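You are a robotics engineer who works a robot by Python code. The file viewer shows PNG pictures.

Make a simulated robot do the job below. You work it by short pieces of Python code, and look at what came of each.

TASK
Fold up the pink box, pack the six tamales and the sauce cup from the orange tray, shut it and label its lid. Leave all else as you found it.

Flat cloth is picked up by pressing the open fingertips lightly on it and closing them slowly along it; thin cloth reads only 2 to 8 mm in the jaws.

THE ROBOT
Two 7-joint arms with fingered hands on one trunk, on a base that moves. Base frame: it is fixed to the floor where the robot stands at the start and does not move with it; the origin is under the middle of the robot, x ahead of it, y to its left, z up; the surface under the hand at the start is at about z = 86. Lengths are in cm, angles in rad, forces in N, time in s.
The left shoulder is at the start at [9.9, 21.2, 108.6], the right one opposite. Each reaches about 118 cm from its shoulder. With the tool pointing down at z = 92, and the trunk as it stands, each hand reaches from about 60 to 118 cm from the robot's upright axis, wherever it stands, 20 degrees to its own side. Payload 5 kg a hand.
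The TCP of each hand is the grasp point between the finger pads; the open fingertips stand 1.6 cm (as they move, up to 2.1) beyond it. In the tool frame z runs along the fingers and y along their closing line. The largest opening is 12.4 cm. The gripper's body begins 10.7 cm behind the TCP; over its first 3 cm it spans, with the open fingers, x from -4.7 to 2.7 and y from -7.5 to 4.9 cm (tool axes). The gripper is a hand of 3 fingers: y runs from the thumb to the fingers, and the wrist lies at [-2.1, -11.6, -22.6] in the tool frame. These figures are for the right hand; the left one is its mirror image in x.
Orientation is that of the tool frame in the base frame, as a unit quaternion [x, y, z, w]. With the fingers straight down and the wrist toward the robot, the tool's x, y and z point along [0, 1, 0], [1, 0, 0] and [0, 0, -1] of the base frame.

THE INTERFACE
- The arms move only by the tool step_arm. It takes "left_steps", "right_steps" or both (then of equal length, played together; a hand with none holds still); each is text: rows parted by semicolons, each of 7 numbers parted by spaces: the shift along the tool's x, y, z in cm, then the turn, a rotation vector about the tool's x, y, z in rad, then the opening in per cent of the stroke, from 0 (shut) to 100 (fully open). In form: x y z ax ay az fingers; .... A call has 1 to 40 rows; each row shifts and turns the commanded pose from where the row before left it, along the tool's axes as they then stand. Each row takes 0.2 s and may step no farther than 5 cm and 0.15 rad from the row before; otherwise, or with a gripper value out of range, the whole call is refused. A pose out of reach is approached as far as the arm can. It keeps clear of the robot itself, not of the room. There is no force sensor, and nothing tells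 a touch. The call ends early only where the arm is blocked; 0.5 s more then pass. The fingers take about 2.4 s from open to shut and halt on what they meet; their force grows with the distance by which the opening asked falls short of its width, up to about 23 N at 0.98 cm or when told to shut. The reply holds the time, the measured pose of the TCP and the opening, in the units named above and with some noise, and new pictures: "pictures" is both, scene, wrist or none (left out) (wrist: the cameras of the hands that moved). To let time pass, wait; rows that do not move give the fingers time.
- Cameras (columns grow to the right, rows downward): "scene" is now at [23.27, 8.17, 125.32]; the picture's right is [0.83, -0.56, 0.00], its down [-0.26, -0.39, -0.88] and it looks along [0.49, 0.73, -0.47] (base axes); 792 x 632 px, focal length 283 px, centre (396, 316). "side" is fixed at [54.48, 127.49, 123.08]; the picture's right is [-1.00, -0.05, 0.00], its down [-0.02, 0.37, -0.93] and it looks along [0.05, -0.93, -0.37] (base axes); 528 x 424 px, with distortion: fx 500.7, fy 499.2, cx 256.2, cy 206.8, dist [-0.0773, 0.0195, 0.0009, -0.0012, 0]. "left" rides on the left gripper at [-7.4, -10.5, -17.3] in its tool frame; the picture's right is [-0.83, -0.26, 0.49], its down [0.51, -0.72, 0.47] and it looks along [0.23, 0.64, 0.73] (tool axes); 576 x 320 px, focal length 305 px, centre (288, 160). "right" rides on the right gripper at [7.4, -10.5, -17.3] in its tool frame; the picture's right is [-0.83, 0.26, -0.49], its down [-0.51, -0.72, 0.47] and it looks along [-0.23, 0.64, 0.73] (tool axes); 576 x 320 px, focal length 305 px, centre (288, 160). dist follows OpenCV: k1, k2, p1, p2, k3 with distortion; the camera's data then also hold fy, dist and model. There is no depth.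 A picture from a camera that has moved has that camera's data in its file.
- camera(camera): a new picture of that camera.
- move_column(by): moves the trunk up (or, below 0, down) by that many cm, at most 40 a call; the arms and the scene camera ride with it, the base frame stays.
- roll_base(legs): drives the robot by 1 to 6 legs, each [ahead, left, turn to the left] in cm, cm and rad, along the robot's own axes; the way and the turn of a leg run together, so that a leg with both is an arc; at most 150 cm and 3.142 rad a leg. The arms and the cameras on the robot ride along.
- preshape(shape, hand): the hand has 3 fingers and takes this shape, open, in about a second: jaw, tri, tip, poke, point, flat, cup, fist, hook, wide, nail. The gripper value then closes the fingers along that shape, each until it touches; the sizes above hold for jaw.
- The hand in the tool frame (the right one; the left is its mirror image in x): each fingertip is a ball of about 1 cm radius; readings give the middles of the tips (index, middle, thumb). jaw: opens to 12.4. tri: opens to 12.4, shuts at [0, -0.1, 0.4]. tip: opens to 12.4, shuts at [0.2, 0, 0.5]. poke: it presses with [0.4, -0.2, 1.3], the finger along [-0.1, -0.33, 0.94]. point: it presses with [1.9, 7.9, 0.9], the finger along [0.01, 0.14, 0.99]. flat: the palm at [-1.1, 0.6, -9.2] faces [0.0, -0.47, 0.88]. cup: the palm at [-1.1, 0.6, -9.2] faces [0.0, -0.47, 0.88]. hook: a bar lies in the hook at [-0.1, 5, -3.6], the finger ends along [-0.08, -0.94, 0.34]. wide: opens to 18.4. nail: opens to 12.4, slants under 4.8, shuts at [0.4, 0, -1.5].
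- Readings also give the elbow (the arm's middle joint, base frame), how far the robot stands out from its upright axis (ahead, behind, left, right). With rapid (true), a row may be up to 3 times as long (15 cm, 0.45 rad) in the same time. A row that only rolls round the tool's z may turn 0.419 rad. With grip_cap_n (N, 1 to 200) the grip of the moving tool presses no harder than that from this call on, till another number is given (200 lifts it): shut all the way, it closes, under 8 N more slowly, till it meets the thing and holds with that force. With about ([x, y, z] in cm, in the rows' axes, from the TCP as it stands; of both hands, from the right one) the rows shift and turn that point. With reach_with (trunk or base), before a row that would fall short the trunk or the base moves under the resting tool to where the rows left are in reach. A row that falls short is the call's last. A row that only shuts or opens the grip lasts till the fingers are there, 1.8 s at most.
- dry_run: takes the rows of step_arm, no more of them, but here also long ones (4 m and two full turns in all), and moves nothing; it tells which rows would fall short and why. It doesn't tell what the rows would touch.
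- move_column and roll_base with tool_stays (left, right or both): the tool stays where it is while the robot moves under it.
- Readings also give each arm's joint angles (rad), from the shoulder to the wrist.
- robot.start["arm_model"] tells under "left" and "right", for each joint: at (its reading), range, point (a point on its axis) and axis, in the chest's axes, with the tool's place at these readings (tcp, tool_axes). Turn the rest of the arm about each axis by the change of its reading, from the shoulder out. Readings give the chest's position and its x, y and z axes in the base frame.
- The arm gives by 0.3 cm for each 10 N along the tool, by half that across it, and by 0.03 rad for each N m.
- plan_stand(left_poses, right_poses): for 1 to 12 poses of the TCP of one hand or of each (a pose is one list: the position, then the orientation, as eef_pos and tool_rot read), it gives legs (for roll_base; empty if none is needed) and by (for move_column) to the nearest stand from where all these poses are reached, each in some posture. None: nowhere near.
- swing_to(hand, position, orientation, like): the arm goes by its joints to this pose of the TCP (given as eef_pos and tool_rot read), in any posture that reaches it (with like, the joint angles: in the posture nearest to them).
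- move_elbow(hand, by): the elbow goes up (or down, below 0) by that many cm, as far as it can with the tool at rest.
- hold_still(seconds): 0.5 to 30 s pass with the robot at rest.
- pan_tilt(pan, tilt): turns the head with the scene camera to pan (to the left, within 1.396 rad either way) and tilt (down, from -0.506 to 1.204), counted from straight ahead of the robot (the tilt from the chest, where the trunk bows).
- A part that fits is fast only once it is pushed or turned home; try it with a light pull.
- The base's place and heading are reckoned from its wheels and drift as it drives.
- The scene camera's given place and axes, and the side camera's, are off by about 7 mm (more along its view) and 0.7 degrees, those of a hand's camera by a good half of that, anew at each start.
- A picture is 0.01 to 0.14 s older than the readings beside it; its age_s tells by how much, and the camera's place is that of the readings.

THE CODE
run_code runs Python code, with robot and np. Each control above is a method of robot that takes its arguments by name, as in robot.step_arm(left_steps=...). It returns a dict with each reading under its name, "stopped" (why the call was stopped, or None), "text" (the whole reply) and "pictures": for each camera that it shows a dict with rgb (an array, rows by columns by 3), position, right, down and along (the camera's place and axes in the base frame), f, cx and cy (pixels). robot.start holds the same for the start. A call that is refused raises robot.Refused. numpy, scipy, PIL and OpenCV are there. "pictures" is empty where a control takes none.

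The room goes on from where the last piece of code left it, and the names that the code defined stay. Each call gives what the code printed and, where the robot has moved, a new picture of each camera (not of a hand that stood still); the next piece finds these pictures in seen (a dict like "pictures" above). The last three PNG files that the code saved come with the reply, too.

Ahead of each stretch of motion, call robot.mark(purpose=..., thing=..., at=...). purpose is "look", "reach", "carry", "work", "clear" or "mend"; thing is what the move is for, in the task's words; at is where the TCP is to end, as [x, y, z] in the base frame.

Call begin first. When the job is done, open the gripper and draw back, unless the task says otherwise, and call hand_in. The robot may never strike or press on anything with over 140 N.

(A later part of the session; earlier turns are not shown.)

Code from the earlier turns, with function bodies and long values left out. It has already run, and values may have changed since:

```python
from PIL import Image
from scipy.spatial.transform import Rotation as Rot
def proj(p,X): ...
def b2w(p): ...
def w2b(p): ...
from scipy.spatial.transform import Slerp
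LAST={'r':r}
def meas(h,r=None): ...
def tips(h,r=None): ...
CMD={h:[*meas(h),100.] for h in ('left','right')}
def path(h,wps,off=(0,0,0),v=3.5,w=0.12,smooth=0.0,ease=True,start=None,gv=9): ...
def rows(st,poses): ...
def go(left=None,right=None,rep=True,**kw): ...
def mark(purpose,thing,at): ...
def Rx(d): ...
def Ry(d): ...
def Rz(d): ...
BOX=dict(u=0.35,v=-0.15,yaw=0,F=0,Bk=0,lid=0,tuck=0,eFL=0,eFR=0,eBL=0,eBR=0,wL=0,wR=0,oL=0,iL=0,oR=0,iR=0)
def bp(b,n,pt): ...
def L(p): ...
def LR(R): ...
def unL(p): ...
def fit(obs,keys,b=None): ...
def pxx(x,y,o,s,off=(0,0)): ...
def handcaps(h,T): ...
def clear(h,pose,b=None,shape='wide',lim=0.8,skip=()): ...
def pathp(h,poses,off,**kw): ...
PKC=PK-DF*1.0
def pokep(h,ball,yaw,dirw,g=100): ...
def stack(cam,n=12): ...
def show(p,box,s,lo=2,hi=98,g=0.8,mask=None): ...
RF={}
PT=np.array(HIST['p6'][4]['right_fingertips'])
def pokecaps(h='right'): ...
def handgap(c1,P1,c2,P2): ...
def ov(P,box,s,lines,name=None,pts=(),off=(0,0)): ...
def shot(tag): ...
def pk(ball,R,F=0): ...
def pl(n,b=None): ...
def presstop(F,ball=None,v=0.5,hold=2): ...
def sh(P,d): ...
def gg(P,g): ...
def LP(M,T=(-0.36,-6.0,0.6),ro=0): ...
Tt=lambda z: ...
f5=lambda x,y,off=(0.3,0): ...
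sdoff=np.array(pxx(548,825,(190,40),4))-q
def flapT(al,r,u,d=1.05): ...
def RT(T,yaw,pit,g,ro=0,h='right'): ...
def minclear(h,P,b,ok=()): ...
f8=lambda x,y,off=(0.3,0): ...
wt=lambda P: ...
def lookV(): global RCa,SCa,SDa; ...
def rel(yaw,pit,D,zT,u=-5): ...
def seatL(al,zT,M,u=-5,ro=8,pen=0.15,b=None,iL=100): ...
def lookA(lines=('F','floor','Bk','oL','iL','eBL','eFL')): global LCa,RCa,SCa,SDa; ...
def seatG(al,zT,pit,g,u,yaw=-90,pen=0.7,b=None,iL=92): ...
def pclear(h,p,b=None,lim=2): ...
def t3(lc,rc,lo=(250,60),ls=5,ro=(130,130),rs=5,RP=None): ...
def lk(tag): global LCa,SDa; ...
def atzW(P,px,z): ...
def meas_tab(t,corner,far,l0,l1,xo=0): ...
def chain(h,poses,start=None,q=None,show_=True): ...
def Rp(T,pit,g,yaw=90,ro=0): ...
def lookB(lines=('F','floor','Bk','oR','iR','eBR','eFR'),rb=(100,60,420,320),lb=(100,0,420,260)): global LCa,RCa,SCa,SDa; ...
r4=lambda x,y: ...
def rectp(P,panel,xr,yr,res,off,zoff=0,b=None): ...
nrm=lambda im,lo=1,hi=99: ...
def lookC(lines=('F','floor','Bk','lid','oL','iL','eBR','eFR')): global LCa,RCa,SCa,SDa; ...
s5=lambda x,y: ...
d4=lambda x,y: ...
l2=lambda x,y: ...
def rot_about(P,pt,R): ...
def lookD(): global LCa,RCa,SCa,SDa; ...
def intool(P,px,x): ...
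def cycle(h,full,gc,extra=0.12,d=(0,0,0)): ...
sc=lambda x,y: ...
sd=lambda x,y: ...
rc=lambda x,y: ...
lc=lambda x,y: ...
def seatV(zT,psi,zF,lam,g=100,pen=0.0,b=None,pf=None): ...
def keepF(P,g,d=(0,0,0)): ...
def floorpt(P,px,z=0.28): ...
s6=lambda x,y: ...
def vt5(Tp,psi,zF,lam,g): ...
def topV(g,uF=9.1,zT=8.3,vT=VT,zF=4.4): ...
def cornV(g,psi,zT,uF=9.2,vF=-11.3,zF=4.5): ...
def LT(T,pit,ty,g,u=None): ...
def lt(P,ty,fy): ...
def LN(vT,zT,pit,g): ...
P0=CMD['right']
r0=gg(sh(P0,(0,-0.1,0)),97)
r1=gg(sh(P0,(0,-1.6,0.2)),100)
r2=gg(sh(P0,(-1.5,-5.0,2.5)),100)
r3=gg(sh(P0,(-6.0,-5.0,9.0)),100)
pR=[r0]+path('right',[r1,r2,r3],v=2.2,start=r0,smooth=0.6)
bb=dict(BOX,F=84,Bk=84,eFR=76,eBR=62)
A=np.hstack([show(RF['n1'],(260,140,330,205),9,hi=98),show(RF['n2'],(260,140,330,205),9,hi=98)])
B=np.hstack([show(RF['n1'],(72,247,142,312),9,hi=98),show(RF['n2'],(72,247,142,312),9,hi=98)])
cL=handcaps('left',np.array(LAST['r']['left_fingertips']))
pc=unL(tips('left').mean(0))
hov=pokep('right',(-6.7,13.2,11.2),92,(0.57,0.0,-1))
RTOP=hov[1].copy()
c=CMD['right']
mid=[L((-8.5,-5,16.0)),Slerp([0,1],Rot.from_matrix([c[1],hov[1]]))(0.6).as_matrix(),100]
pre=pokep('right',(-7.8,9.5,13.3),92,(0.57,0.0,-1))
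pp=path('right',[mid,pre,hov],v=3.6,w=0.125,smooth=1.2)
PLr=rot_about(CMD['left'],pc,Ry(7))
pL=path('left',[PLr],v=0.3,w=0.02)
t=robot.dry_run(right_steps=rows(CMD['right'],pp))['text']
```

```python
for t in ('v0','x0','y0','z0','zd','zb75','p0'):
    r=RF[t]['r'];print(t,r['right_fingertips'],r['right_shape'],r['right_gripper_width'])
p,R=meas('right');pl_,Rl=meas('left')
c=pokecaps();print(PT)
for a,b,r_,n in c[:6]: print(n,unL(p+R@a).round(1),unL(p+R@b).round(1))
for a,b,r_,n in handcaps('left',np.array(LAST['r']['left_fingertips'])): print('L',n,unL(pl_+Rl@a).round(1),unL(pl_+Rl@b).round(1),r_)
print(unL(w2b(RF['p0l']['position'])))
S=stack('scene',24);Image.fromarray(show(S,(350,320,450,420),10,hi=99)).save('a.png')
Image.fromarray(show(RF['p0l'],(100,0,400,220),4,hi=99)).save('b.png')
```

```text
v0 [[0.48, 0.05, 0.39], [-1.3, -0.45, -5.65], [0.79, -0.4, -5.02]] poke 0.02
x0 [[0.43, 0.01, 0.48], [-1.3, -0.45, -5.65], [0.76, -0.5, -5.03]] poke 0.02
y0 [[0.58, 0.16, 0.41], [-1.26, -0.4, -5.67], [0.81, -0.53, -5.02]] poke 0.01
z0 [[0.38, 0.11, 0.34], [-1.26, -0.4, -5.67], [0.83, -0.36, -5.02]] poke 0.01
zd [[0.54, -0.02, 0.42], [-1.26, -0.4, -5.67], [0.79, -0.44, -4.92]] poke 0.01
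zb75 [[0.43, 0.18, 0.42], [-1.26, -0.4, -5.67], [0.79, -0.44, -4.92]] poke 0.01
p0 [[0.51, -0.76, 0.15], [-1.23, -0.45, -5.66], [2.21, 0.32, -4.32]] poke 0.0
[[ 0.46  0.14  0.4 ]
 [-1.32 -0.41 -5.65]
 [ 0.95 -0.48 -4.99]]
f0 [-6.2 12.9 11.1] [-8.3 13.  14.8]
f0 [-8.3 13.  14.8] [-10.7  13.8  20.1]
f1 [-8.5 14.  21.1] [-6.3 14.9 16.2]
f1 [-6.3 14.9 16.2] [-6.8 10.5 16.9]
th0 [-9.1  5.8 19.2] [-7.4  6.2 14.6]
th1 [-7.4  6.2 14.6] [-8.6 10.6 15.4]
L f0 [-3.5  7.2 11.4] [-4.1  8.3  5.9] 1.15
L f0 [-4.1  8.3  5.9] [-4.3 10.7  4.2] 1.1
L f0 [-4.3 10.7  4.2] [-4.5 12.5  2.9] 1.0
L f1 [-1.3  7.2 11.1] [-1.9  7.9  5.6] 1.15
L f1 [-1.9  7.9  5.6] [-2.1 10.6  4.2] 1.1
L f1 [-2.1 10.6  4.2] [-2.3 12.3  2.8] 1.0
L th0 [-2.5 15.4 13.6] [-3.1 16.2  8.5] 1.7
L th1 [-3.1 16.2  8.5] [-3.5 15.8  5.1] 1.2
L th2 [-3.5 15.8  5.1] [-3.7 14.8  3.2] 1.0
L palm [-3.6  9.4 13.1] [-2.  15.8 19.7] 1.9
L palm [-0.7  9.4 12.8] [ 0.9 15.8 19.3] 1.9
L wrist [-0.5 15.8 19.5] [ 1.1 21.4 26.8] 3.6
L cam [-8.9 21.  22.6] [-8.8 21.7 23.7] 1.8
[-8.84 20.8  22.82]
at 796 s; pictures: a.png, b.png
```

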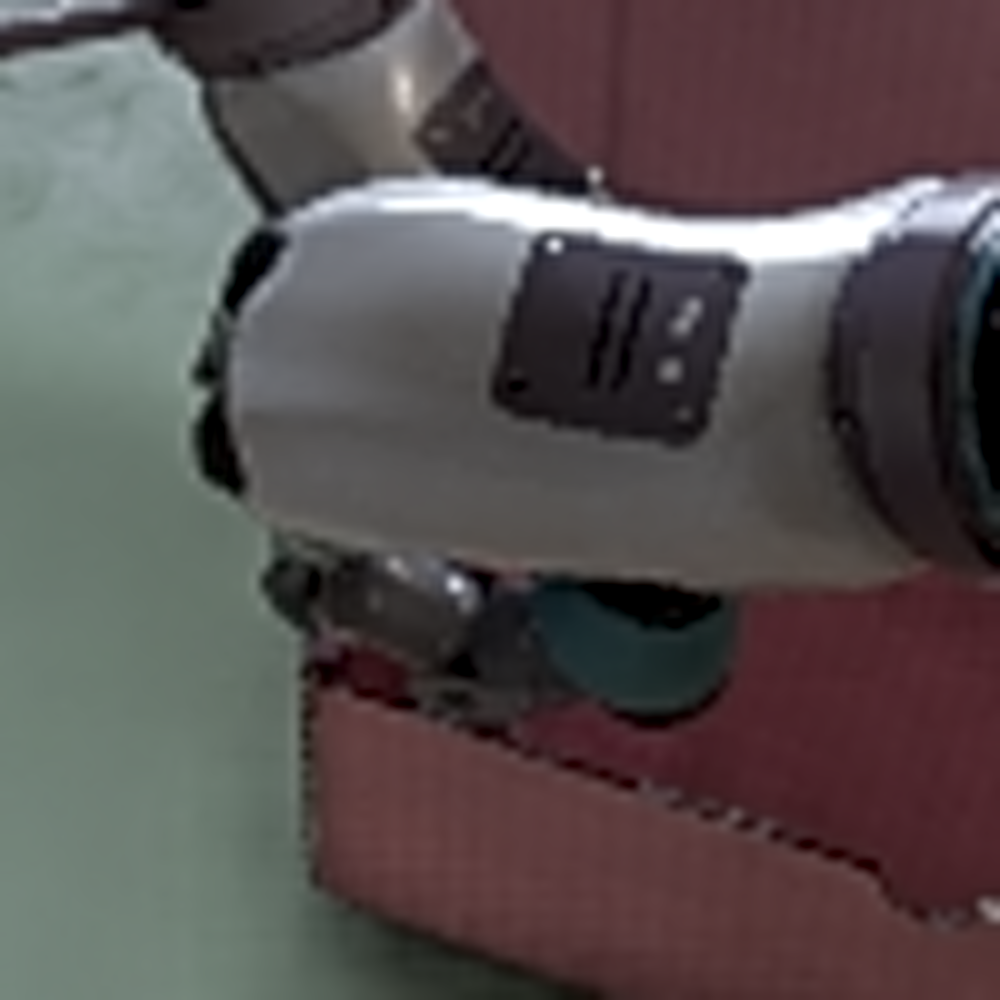

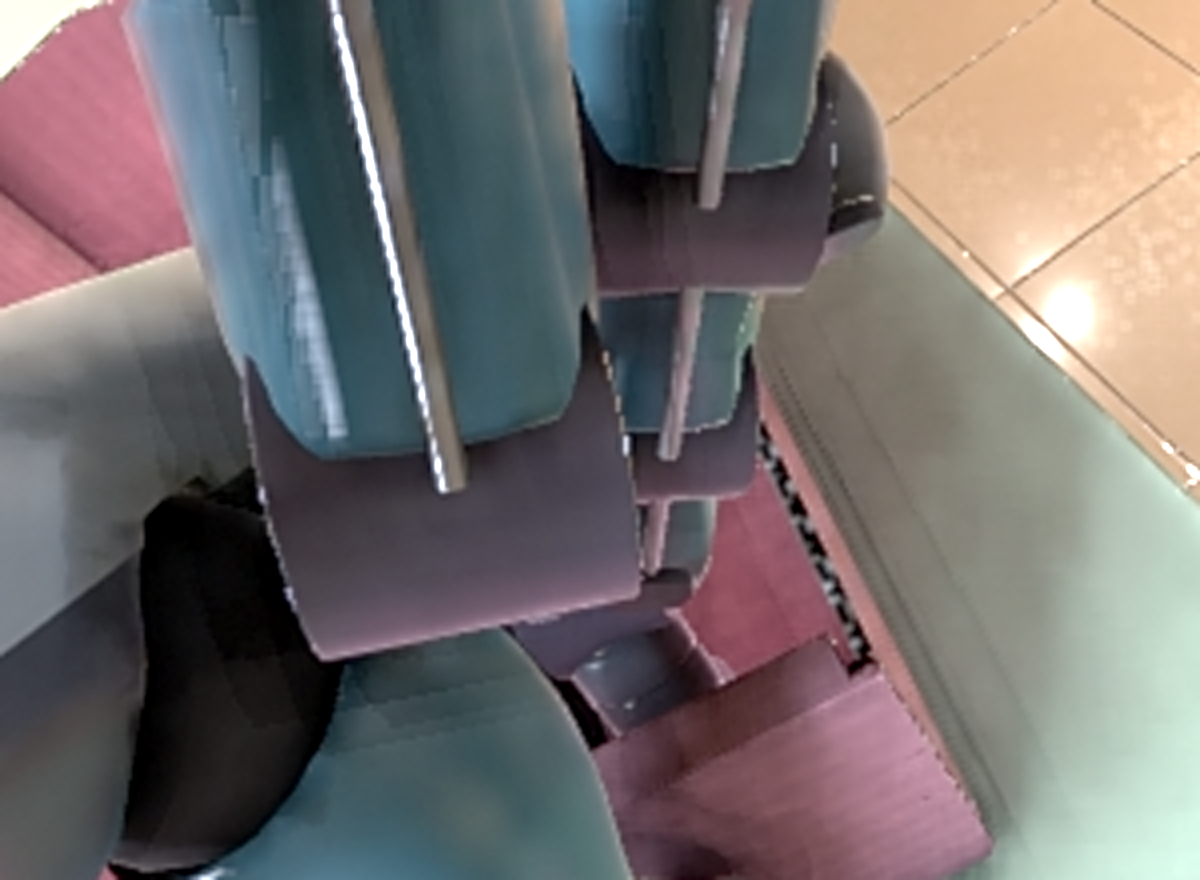

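```python
PKC0=PKC.copy();PKC=np.array([0.51,-0.7,0.17])
OFFR=meas('right')[0]-CMD['right'][0];print(OFFR)
Rr=LR(Rx(5.5))@Rz(-BOX['yaw'])@RTOP
def mcpv(R): return (Rz(-BOX['yaw'])@R@(np.array([0.9,4.4,-8.8])-PKC)).round(2)
print(mcpv(RTOP),mcpv(Rr))
if mcpv(Rr)[1]>mcpv(RTOP)[1]: Rr=LR(Rx(-5.5))@Rz(-BOX['yaw'])@RTOP
RTOP=Rr;BTOP=L((-6.5,13.17,9.7))-OFFR
def look3(tag):
    shot(tag);RF[tag+'l']=stack('left',12);RF[tag+'s']=stack('side',24);print(LAST['r']['right_fingertips'][0],LAST['r']['time'])
def cmp(tags):
    Image.fromarray(np.vstack([np.hstack([show(RF[t+'l'],(262,135,332,200),6,hi=98) for t in tags]),np.hstack([show(RF[t+'l'],(60,245,130,310),6,hi=98) for t in tags])])).save('a.png')
    Image.fromarray(np.vstack([show(RF[t+'s'],(275,195,395,225),10,hi=98) for t in tags])).save('b.png')
ps=pathp('right',[pk(BTOP+[0,0,0.8],RTOP,0),pk(BTOP,RTOP,0),pk(BTOP,RTOP,40)],PKC,v=0.55,w=0.04)
mark('work','pink box: press the left inner wall top down',BTOP)
go(right=ps+[ps[-1]],rep=False);look3('p40');cmp(['p0','p40'])
Image.fromarray(show(RF['p40'],(150,130,380,320),5,hi=96,g=0.8)).save('c.png')
```

```text
[ 0.37 -0.34 -0.09]
[-4.53  1.86  9.09] [-4.53  0.98  9.23]
p40 R ball [-6.84 13.26  9.36] err [-0.03 -0.4   0.62] L [[-4.47, 12.53, 2.97], [-2.35, 12.51, 2.9], [-3.76, 14.87, 3.17]] 0.72 Lerr [ 0.11 -0.08  0.2 ]
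[0.66, -0.7, 0.14] 798.0
at 798 s; pictures: scene, right, side, a.png, b.png, c.png
```

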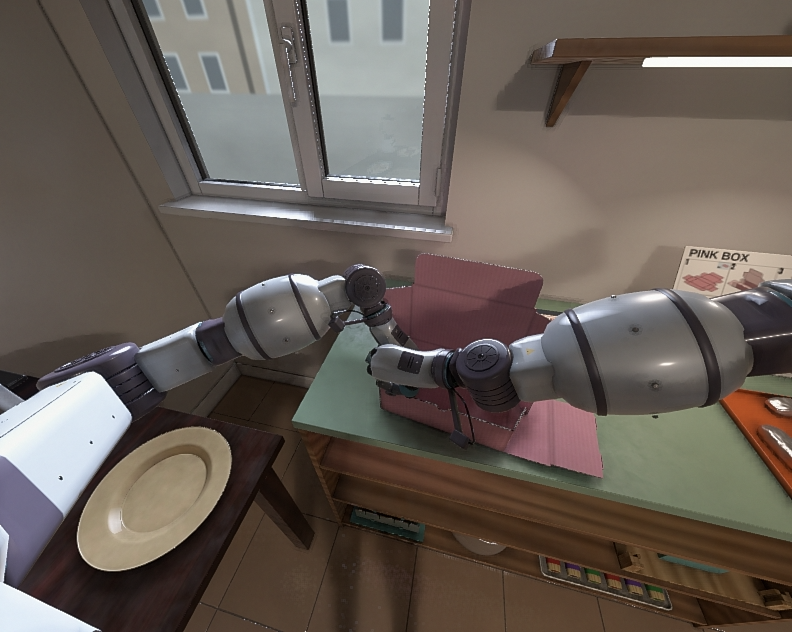

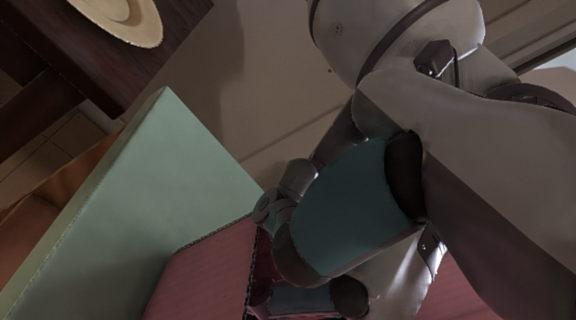

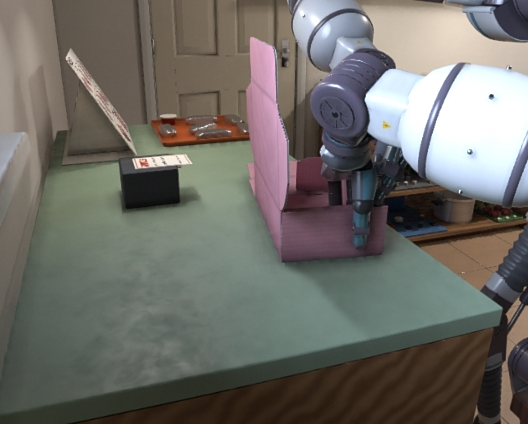

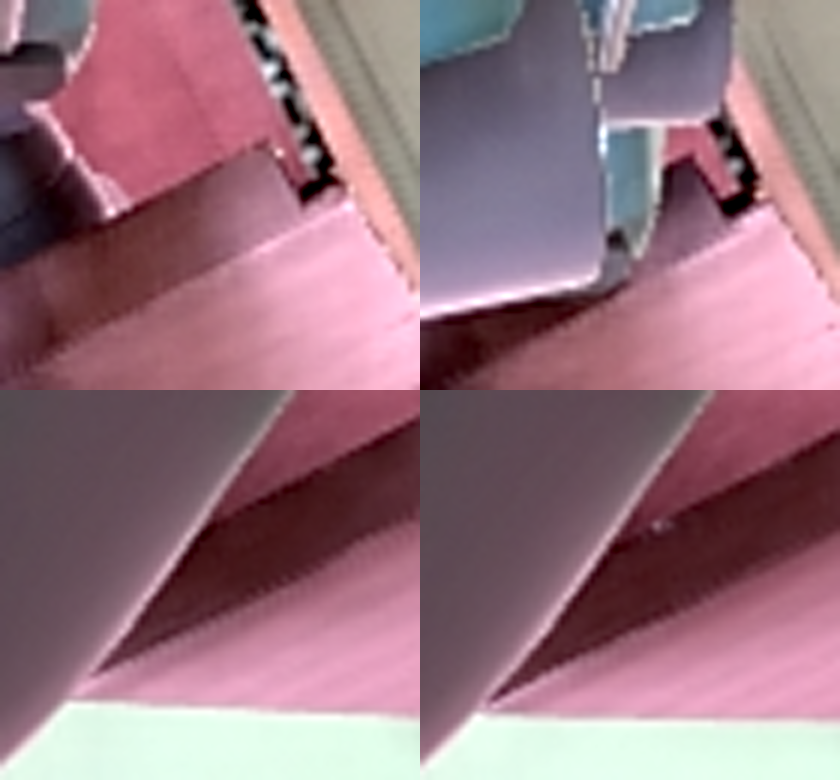

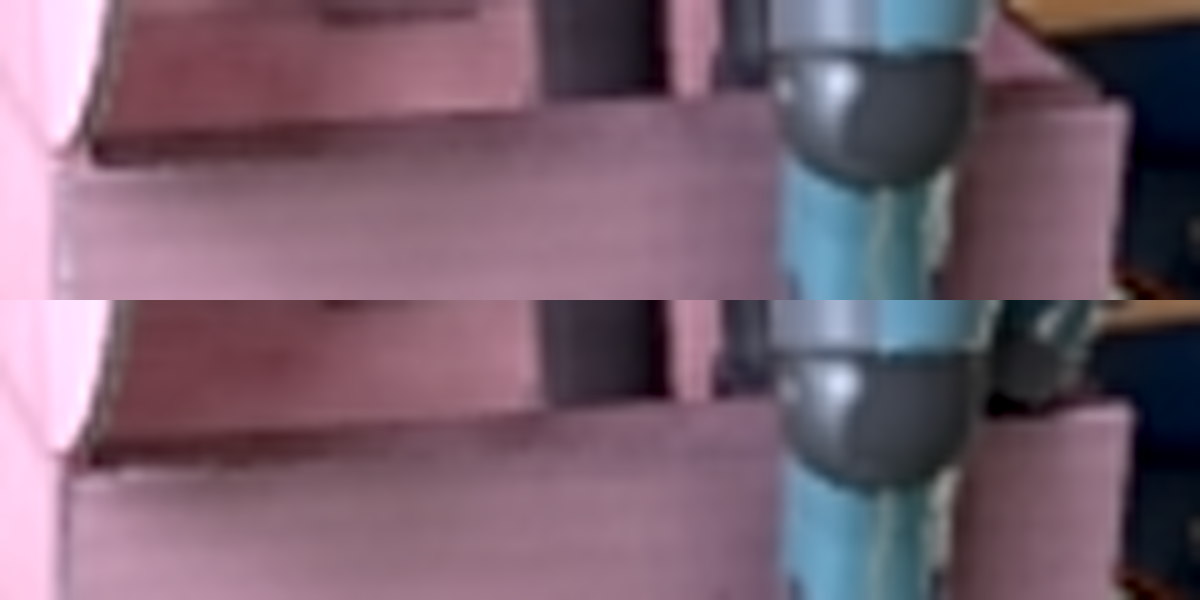

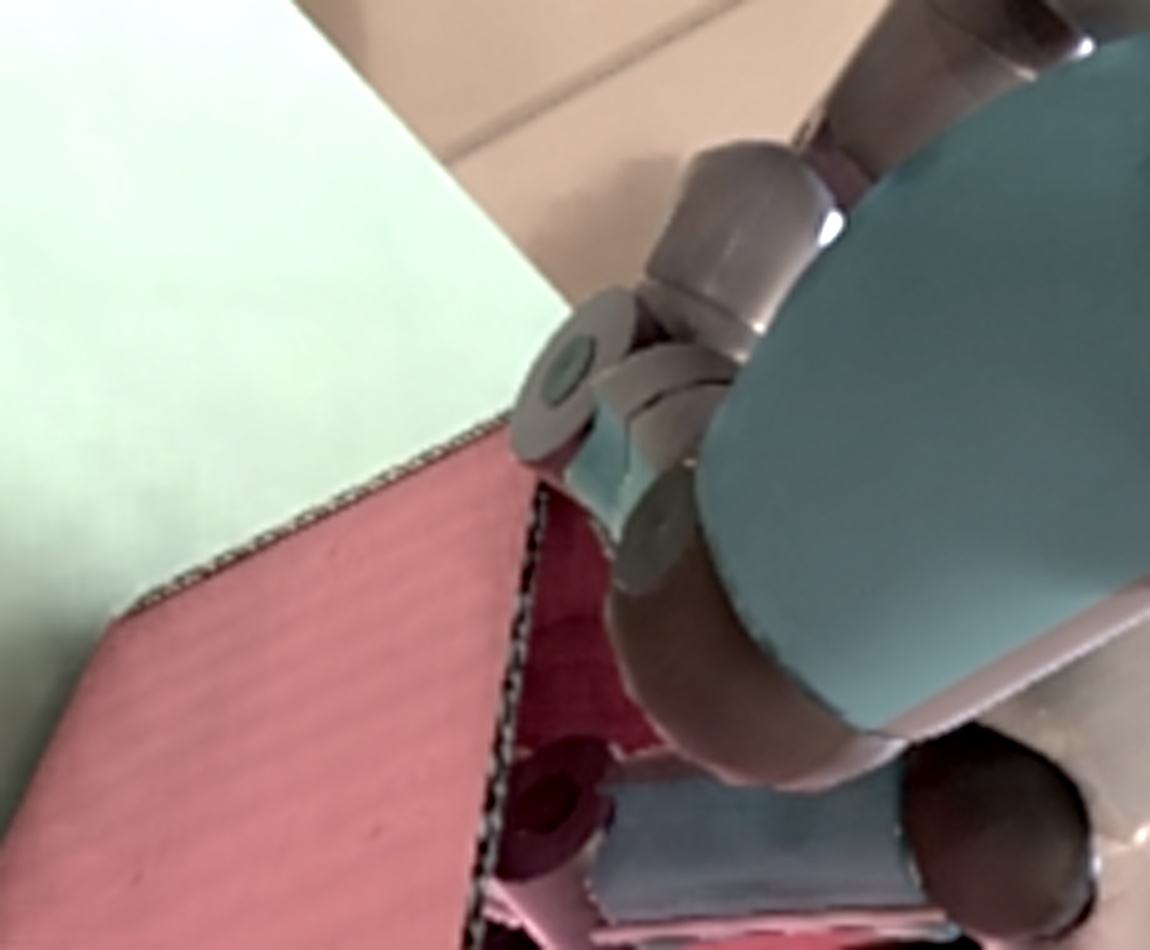

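```python
BTOP=BTOP+LR(np.eye(3))@np.array([0.15,-0.25,-0.25])
mark('work','pink box: press the left inner wall top down',BTOP)
presstop(75,v=0.45,hold=2);look3('p75');cmp(['p0','p40','p75'])
Image.fromarray(np.hstack([show(RF[t+'s'],(235,150,400,270),4,hi=98) for t in ('p0','p75')])).save('c.png')
```

```text
p75 R ball [-6.29 14.74  8.31] err [ 0.09 -0.21  0.34] L [[-4.87, 12.5, 2.92], [-2.43, 12.2, 2.75], [-3.73, 14.72, 3.15]] 0.77 Lerr [ 0.04 -0.2   0.22]
[0.38, 0.65, 0.45] 799.9
at 800 s; pictures: scene, right, side, a.png, b.png, c.png
```

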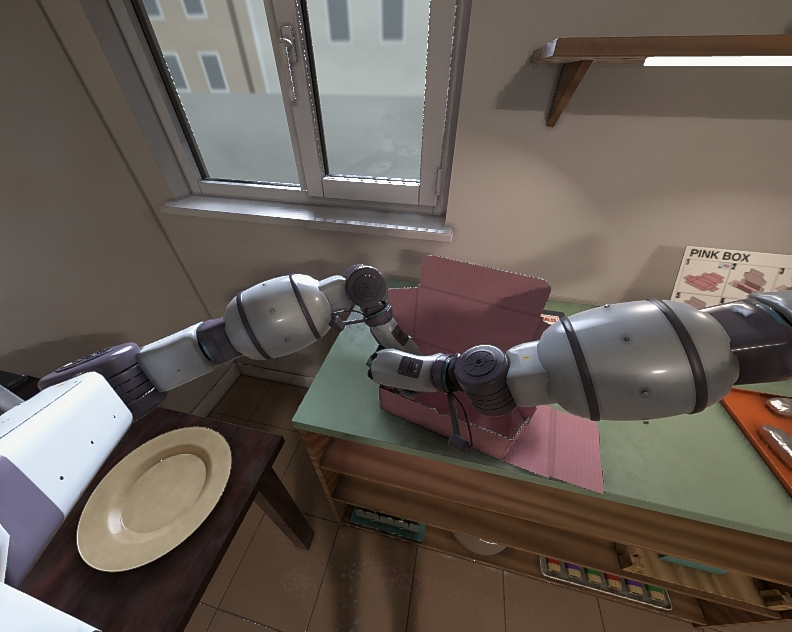

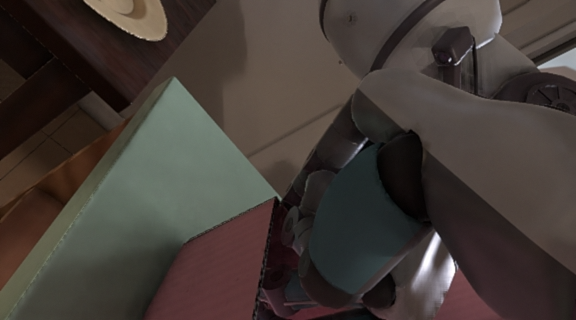

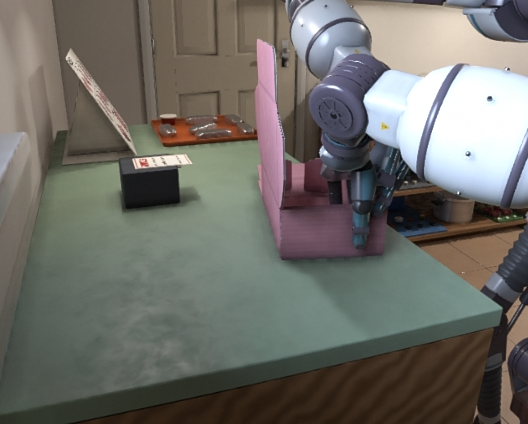

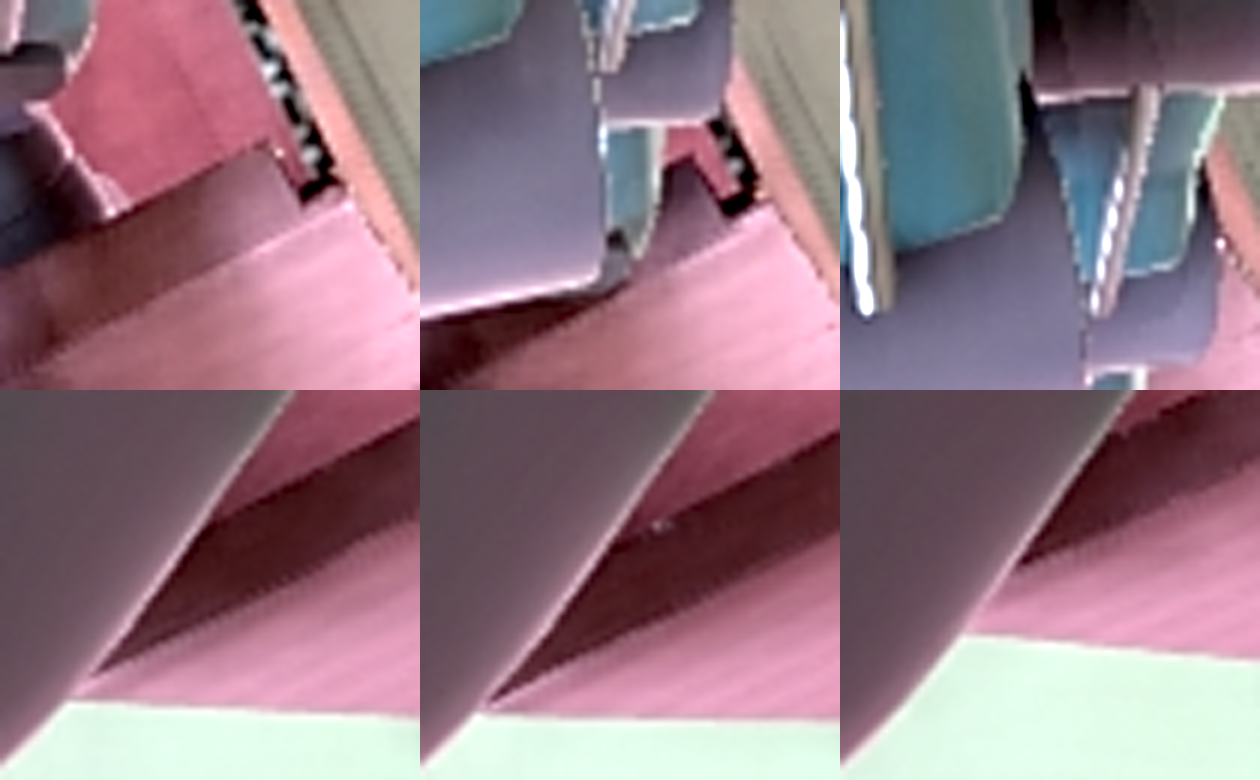

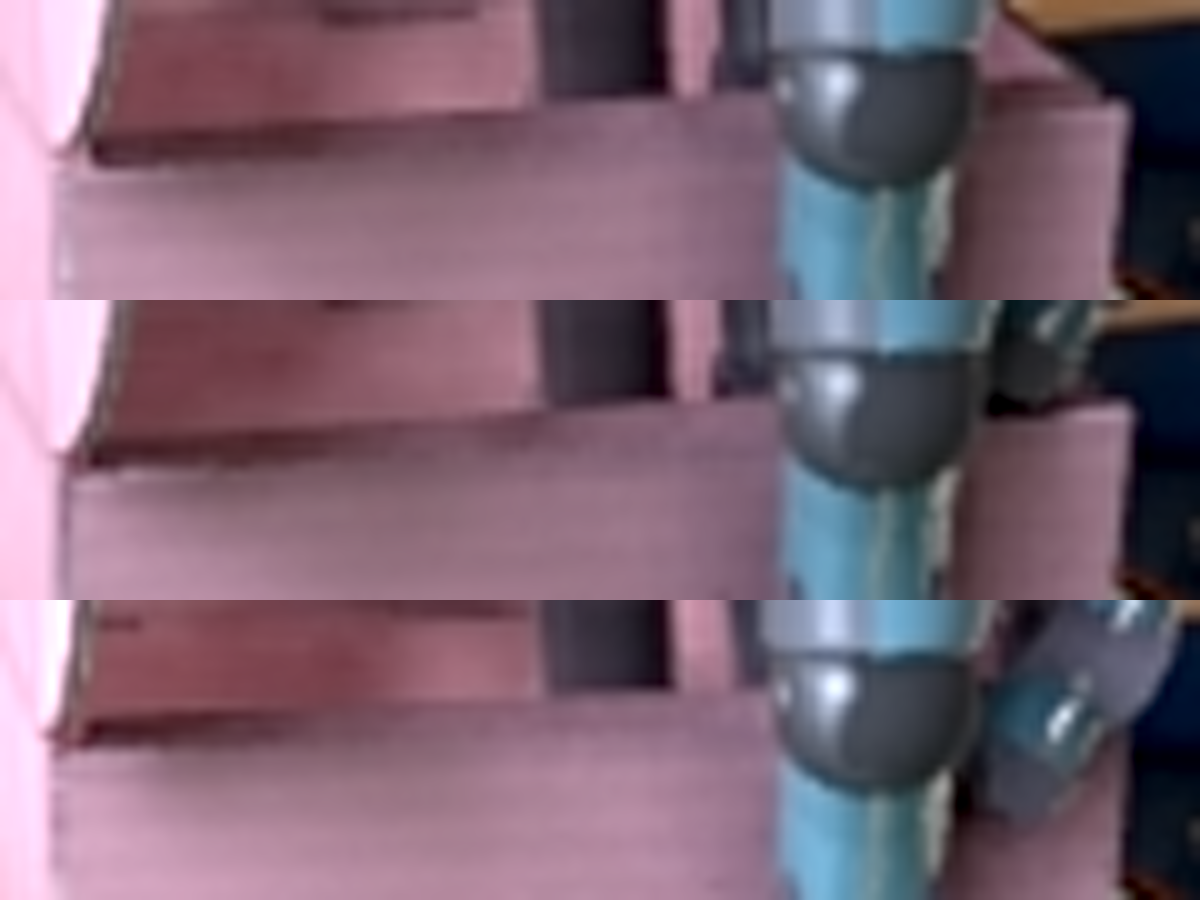

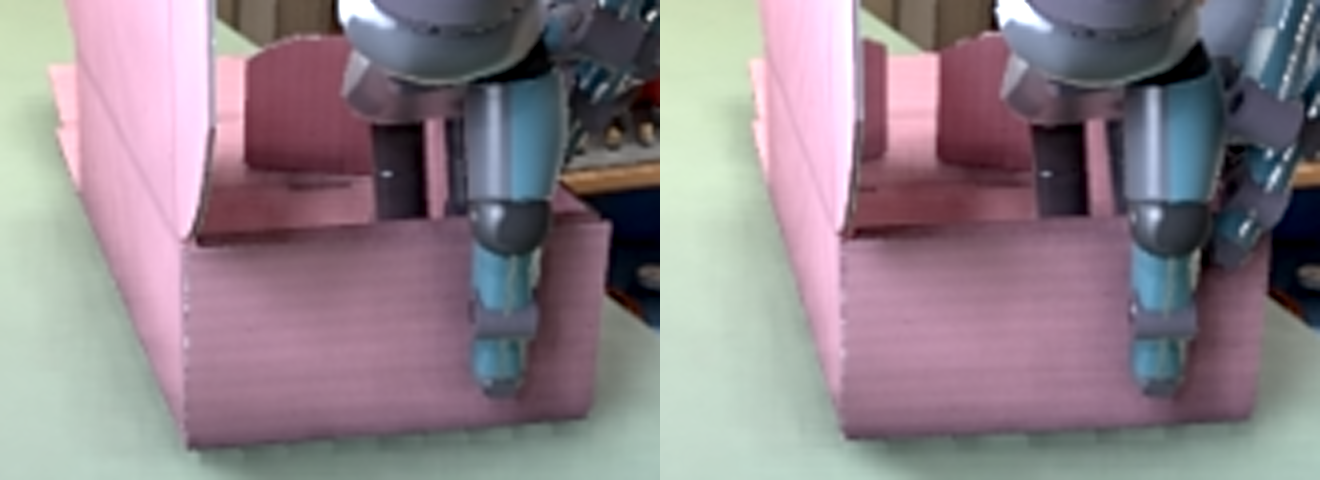

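```python
print(LAST['r']['right_fingertips'])
c=CMD['right'];Rn=pokep('right',(-6.7,13.2,11.2),94,(0.57,0.0,-1))[1]
up=[c[0]+LR(np.eye(3))@np.array([-0.2,0.25,2.0]),c[1],100]
PKC=PKC0.copy()
hov=pk(L((-6.6,13.2,11.0))-OFFR,Rn,0)
ps=path('right',[up,hov],v=1.0,w=0.04,smooth=0.3)
mark('mend','top of the left inner wall of the pink box',hov[0])
go(right=ps,rep=False);look3('q0');print(LAST['r']['right_fingertips'])
SCa=stack('scene',8)
Image.fromarray(show(RF['q0l'],(40,60,420,320),3,hi=99)).save('a.png')
Image.fromarray(show(RF['q0'],(130,130,380,320),5,hi=96,g=0.8)).save('b.png')
ov(RF['q0s'],(200,120,430,280),5,[pl(n) for n in ('F','floor','Bk','oL')],name='c.png',off=sdoff)
```

```text
[[0.38, 0.65, 0.45], [-1.33, -0.47, -5.6], [0.92, -0.41, -4.97]]
q0 R ball [-6.68 13.14 11.18] err [ 0.29 -0.36  0.12] L [[-5.08, 12.41, 2.84], [-2.33, 12.19, 2.76], [-3.9, 14.69, 3.19]] 0.73 Lerr [ 0.01 -0.22  0.21]
[0.52, 0.09, 0.37] 801.8
[[0.52, 0.09, 0.37], [-1.31, -0.39, -5.64], [0.78, -0.55, -4.99]]
at 802 s; pictures: scene, right, side, a.png, b.png, c.png
```

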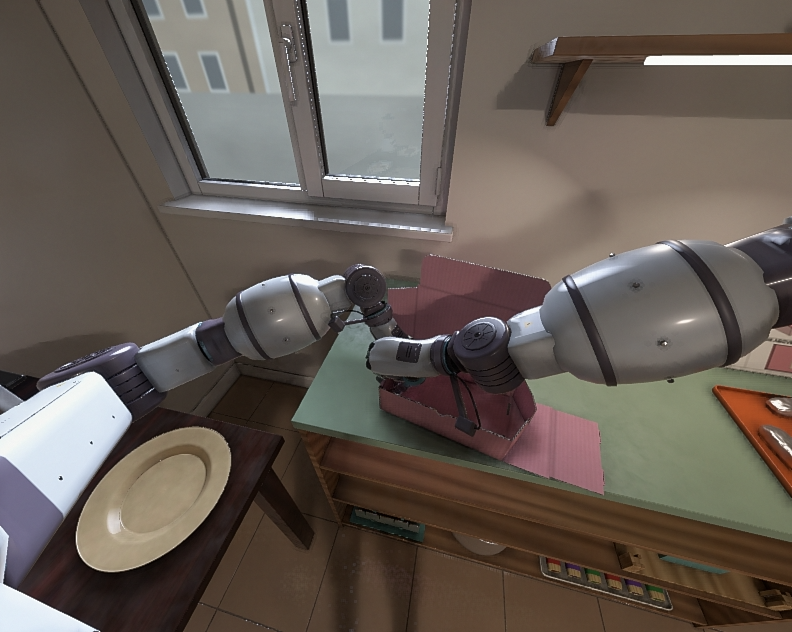

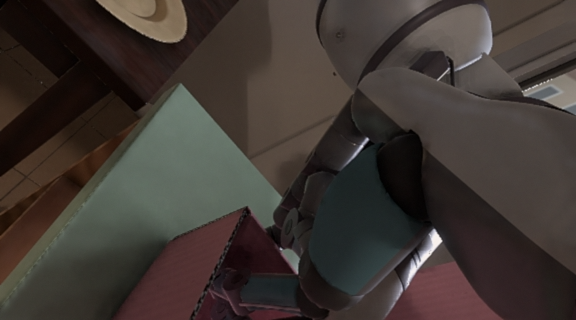

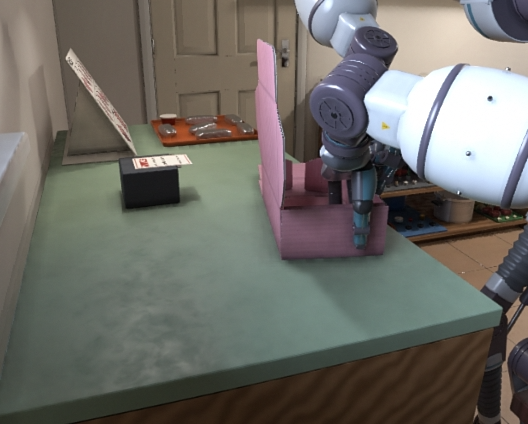

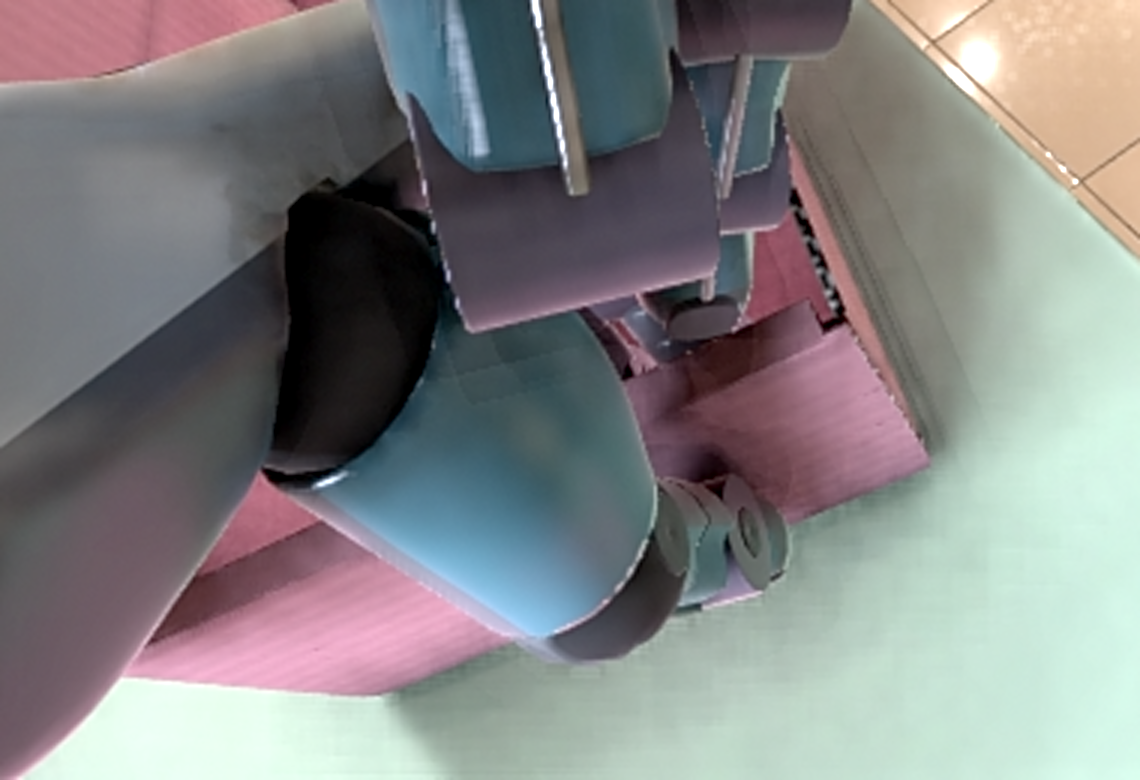

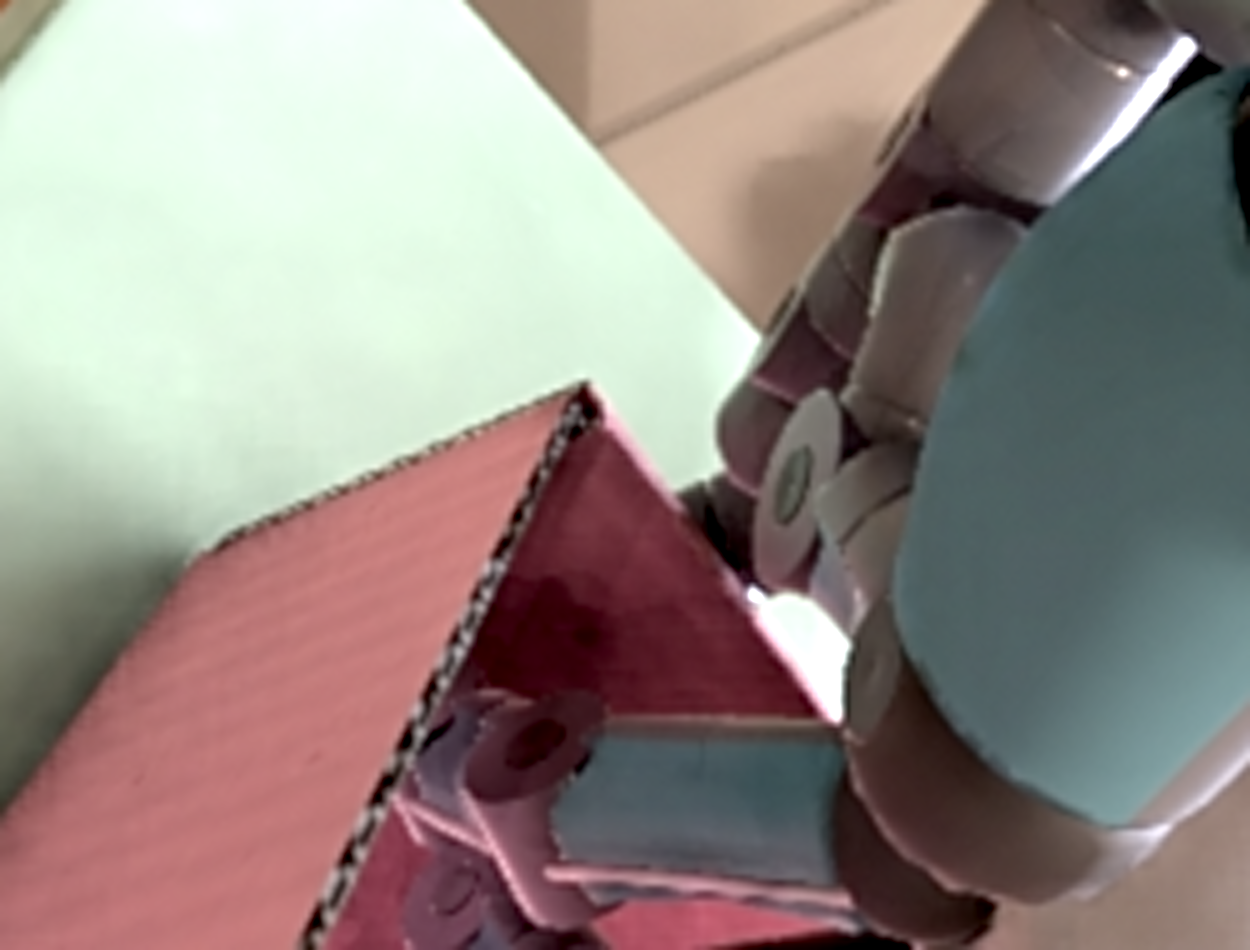

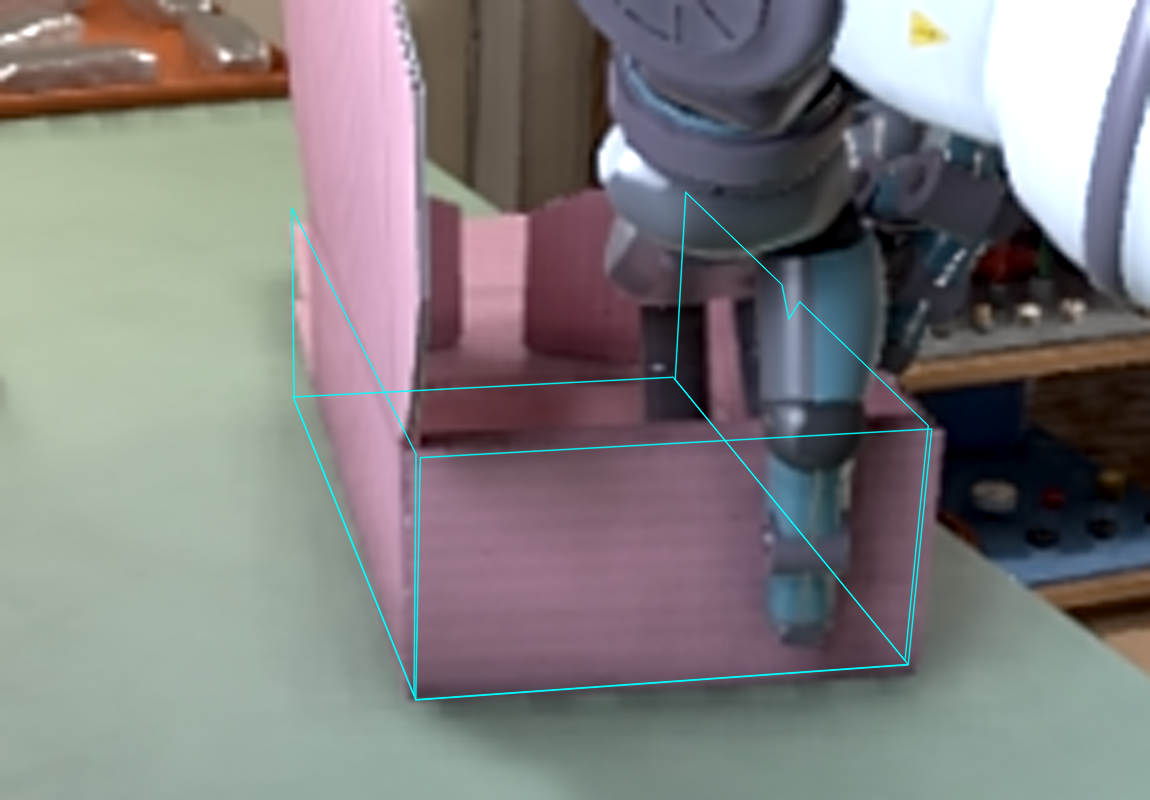

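```python
LCa=stack('left',30);RCa=stack('right',30);SDa=stack('side',30)
l3=lambda x,y:pxx(x,y,(40,60),3,(-9,-10));r5=lambda x,y:pxx(x,y,(130,130),5,(-1.5,-4))
obs=[(LCa,('oL',(-8.2,8.3,-0.12)),l3(848,327)),(LCa,('oL',(-8.2,0,-0.12)),l3(930,465)),(LCa,('oL',(8.2,0,-0.12)),l3(382,695)),
(RCa,('oL',(-8.2,8.3,-0.12)),r5(587,382)),(RCa,('oL',(-8.2,0,-0.12)),r5(195,555)),
(SDa,('oL',(8.2,0,-0.12)),sd(407,692)),(SDa,('oL',(-8.2,0,-0.12)),sd(913,672)),(SDa,('oL',(-8.2,8.3,-0.12)),sd(943,430)),(SDa,('oL',(8.2,8.3,-0.12)),sd(405,447)),(SDa,('floor',(8.2,-13.75)),sd(332,385))]
r=fit(obs,['u','v','yaw']);BOX.update(r)
for p_,m,px in obs: print((proj(p_,b2w(bp(BOX,*m)))-px).round(1),end='; ')
print([unL(t).round(2).tolist() for t in list(tips('left'))+[tips('right')[0]]],unL(w2b(RCa['position'])),unL(w2b(LCa['position'])))
Image.fromarray(show(RCa,(230,195,300,280),13,lo=2,hi=70,g=0.7)).save('a.png')
Image.fromarray(show(LCa,(255,135,335,200),13,lo=2,hi=95,g=0.7)).save('b.png')
```

```text
{'u': -2.8, 'v': -6.0, 'yaw': -10.5} res 4.4
[0.2 3.1]; [-1.5 -1.5]; [-4.4 -1. ]; [-2.7 -0.6]; [-2.8 -1.2]; [ 1.6 -0. ]; [ 0.1 -0.7]; [-1.1  0.4]; [2.9 0.8]; [-1.2  0.9]; [[-4.93, 12.37, 2.84], [-2.17, 12.29, 2.76], [-3.86, 14.71, 3.19], [-6.57, 13.02, 11.18]] [-16.61  -3.57  20.69] [-9.12 20.54 22.66]
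at 802 s; pictures: a.png, b.png
```

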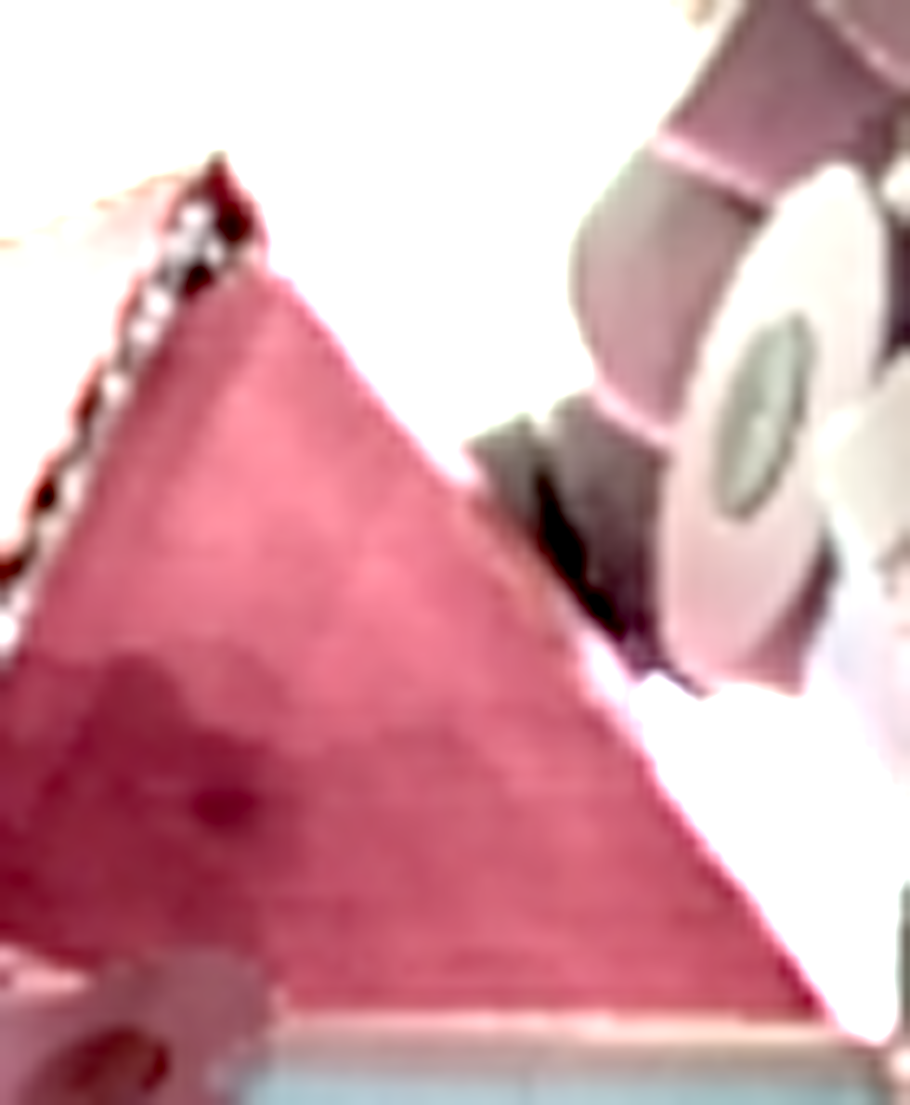

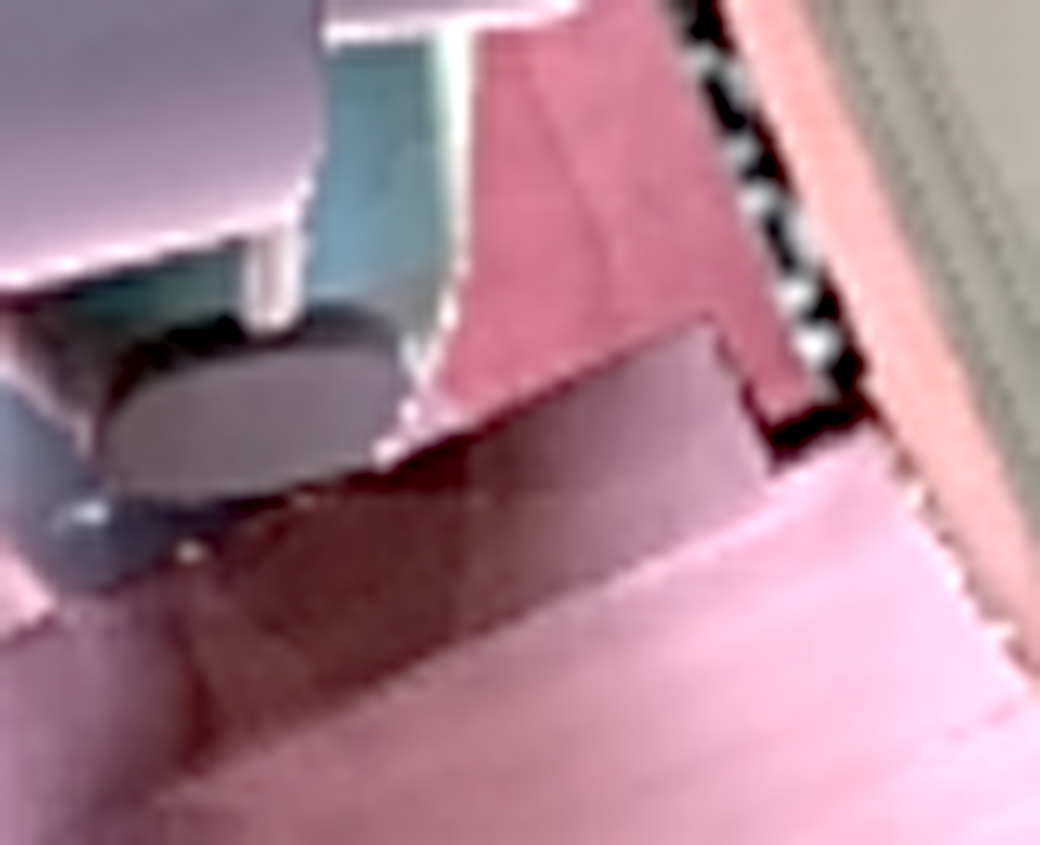

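```python
RTOP=CMD['right'][1].copy();OFFR=meas('right')[0]-CMD['right'][0];print(OFFR)
BTOP=L((-6.45,13.0,9.6))-OFFR*[0.6,1,0.5]
mark('work','pink box: press the left inner wall top down',BTOP)
ps=pathp('right',[pk(BTOP,RTOP,0),pk(BTOP,RTOP,45)],PKC,v=0.55);go(right=ps+[ps[-1]],rep=False);look3('q45')
b_=unL(tips('right')[0])
if 12.6<b_[1]<13.4 and b_[2]>9.0:
    presstop(80,v=0.4,hold=2);look3('q80');tg=['q0','q45','q80']
else: tg=['q0','q45']
cmp(tg)
Image.fromarray(np.hstack([show(RF[t],(225,180,305,290),5,lo=2,hi=90,g=0.8) for t in tg])).save('c.png')
```

```text
[ 0.29 -0.36  0.12]
q45 R ball [-6.36 13.27  9.48] err [-0.07 -0.28  1.1 ] L [[-4.82, 12.51, 2.86], [-2.36, 12.4, 2.86], [-3.97, 14.81, 3.24]] 0.75 Lerr [-0.08 -0.09  0.25]
[0.36, 0.13, 0.39] 803.7
q80 R ball [-6.44 13.58  9.12] err [-0.27 -0.26  1.76] L [[-4.76, 12.55, 2.82], [-2.25, 12.44, 2.77], [-3.78, 14.83, 3.19]] 0.73 Lerr [-0.02 -0.12  0.15]
[0.42, 0.27, 0.53] 805.4
at 805 s; pictures: scene, right, side, a.png, b.png, c.png
```

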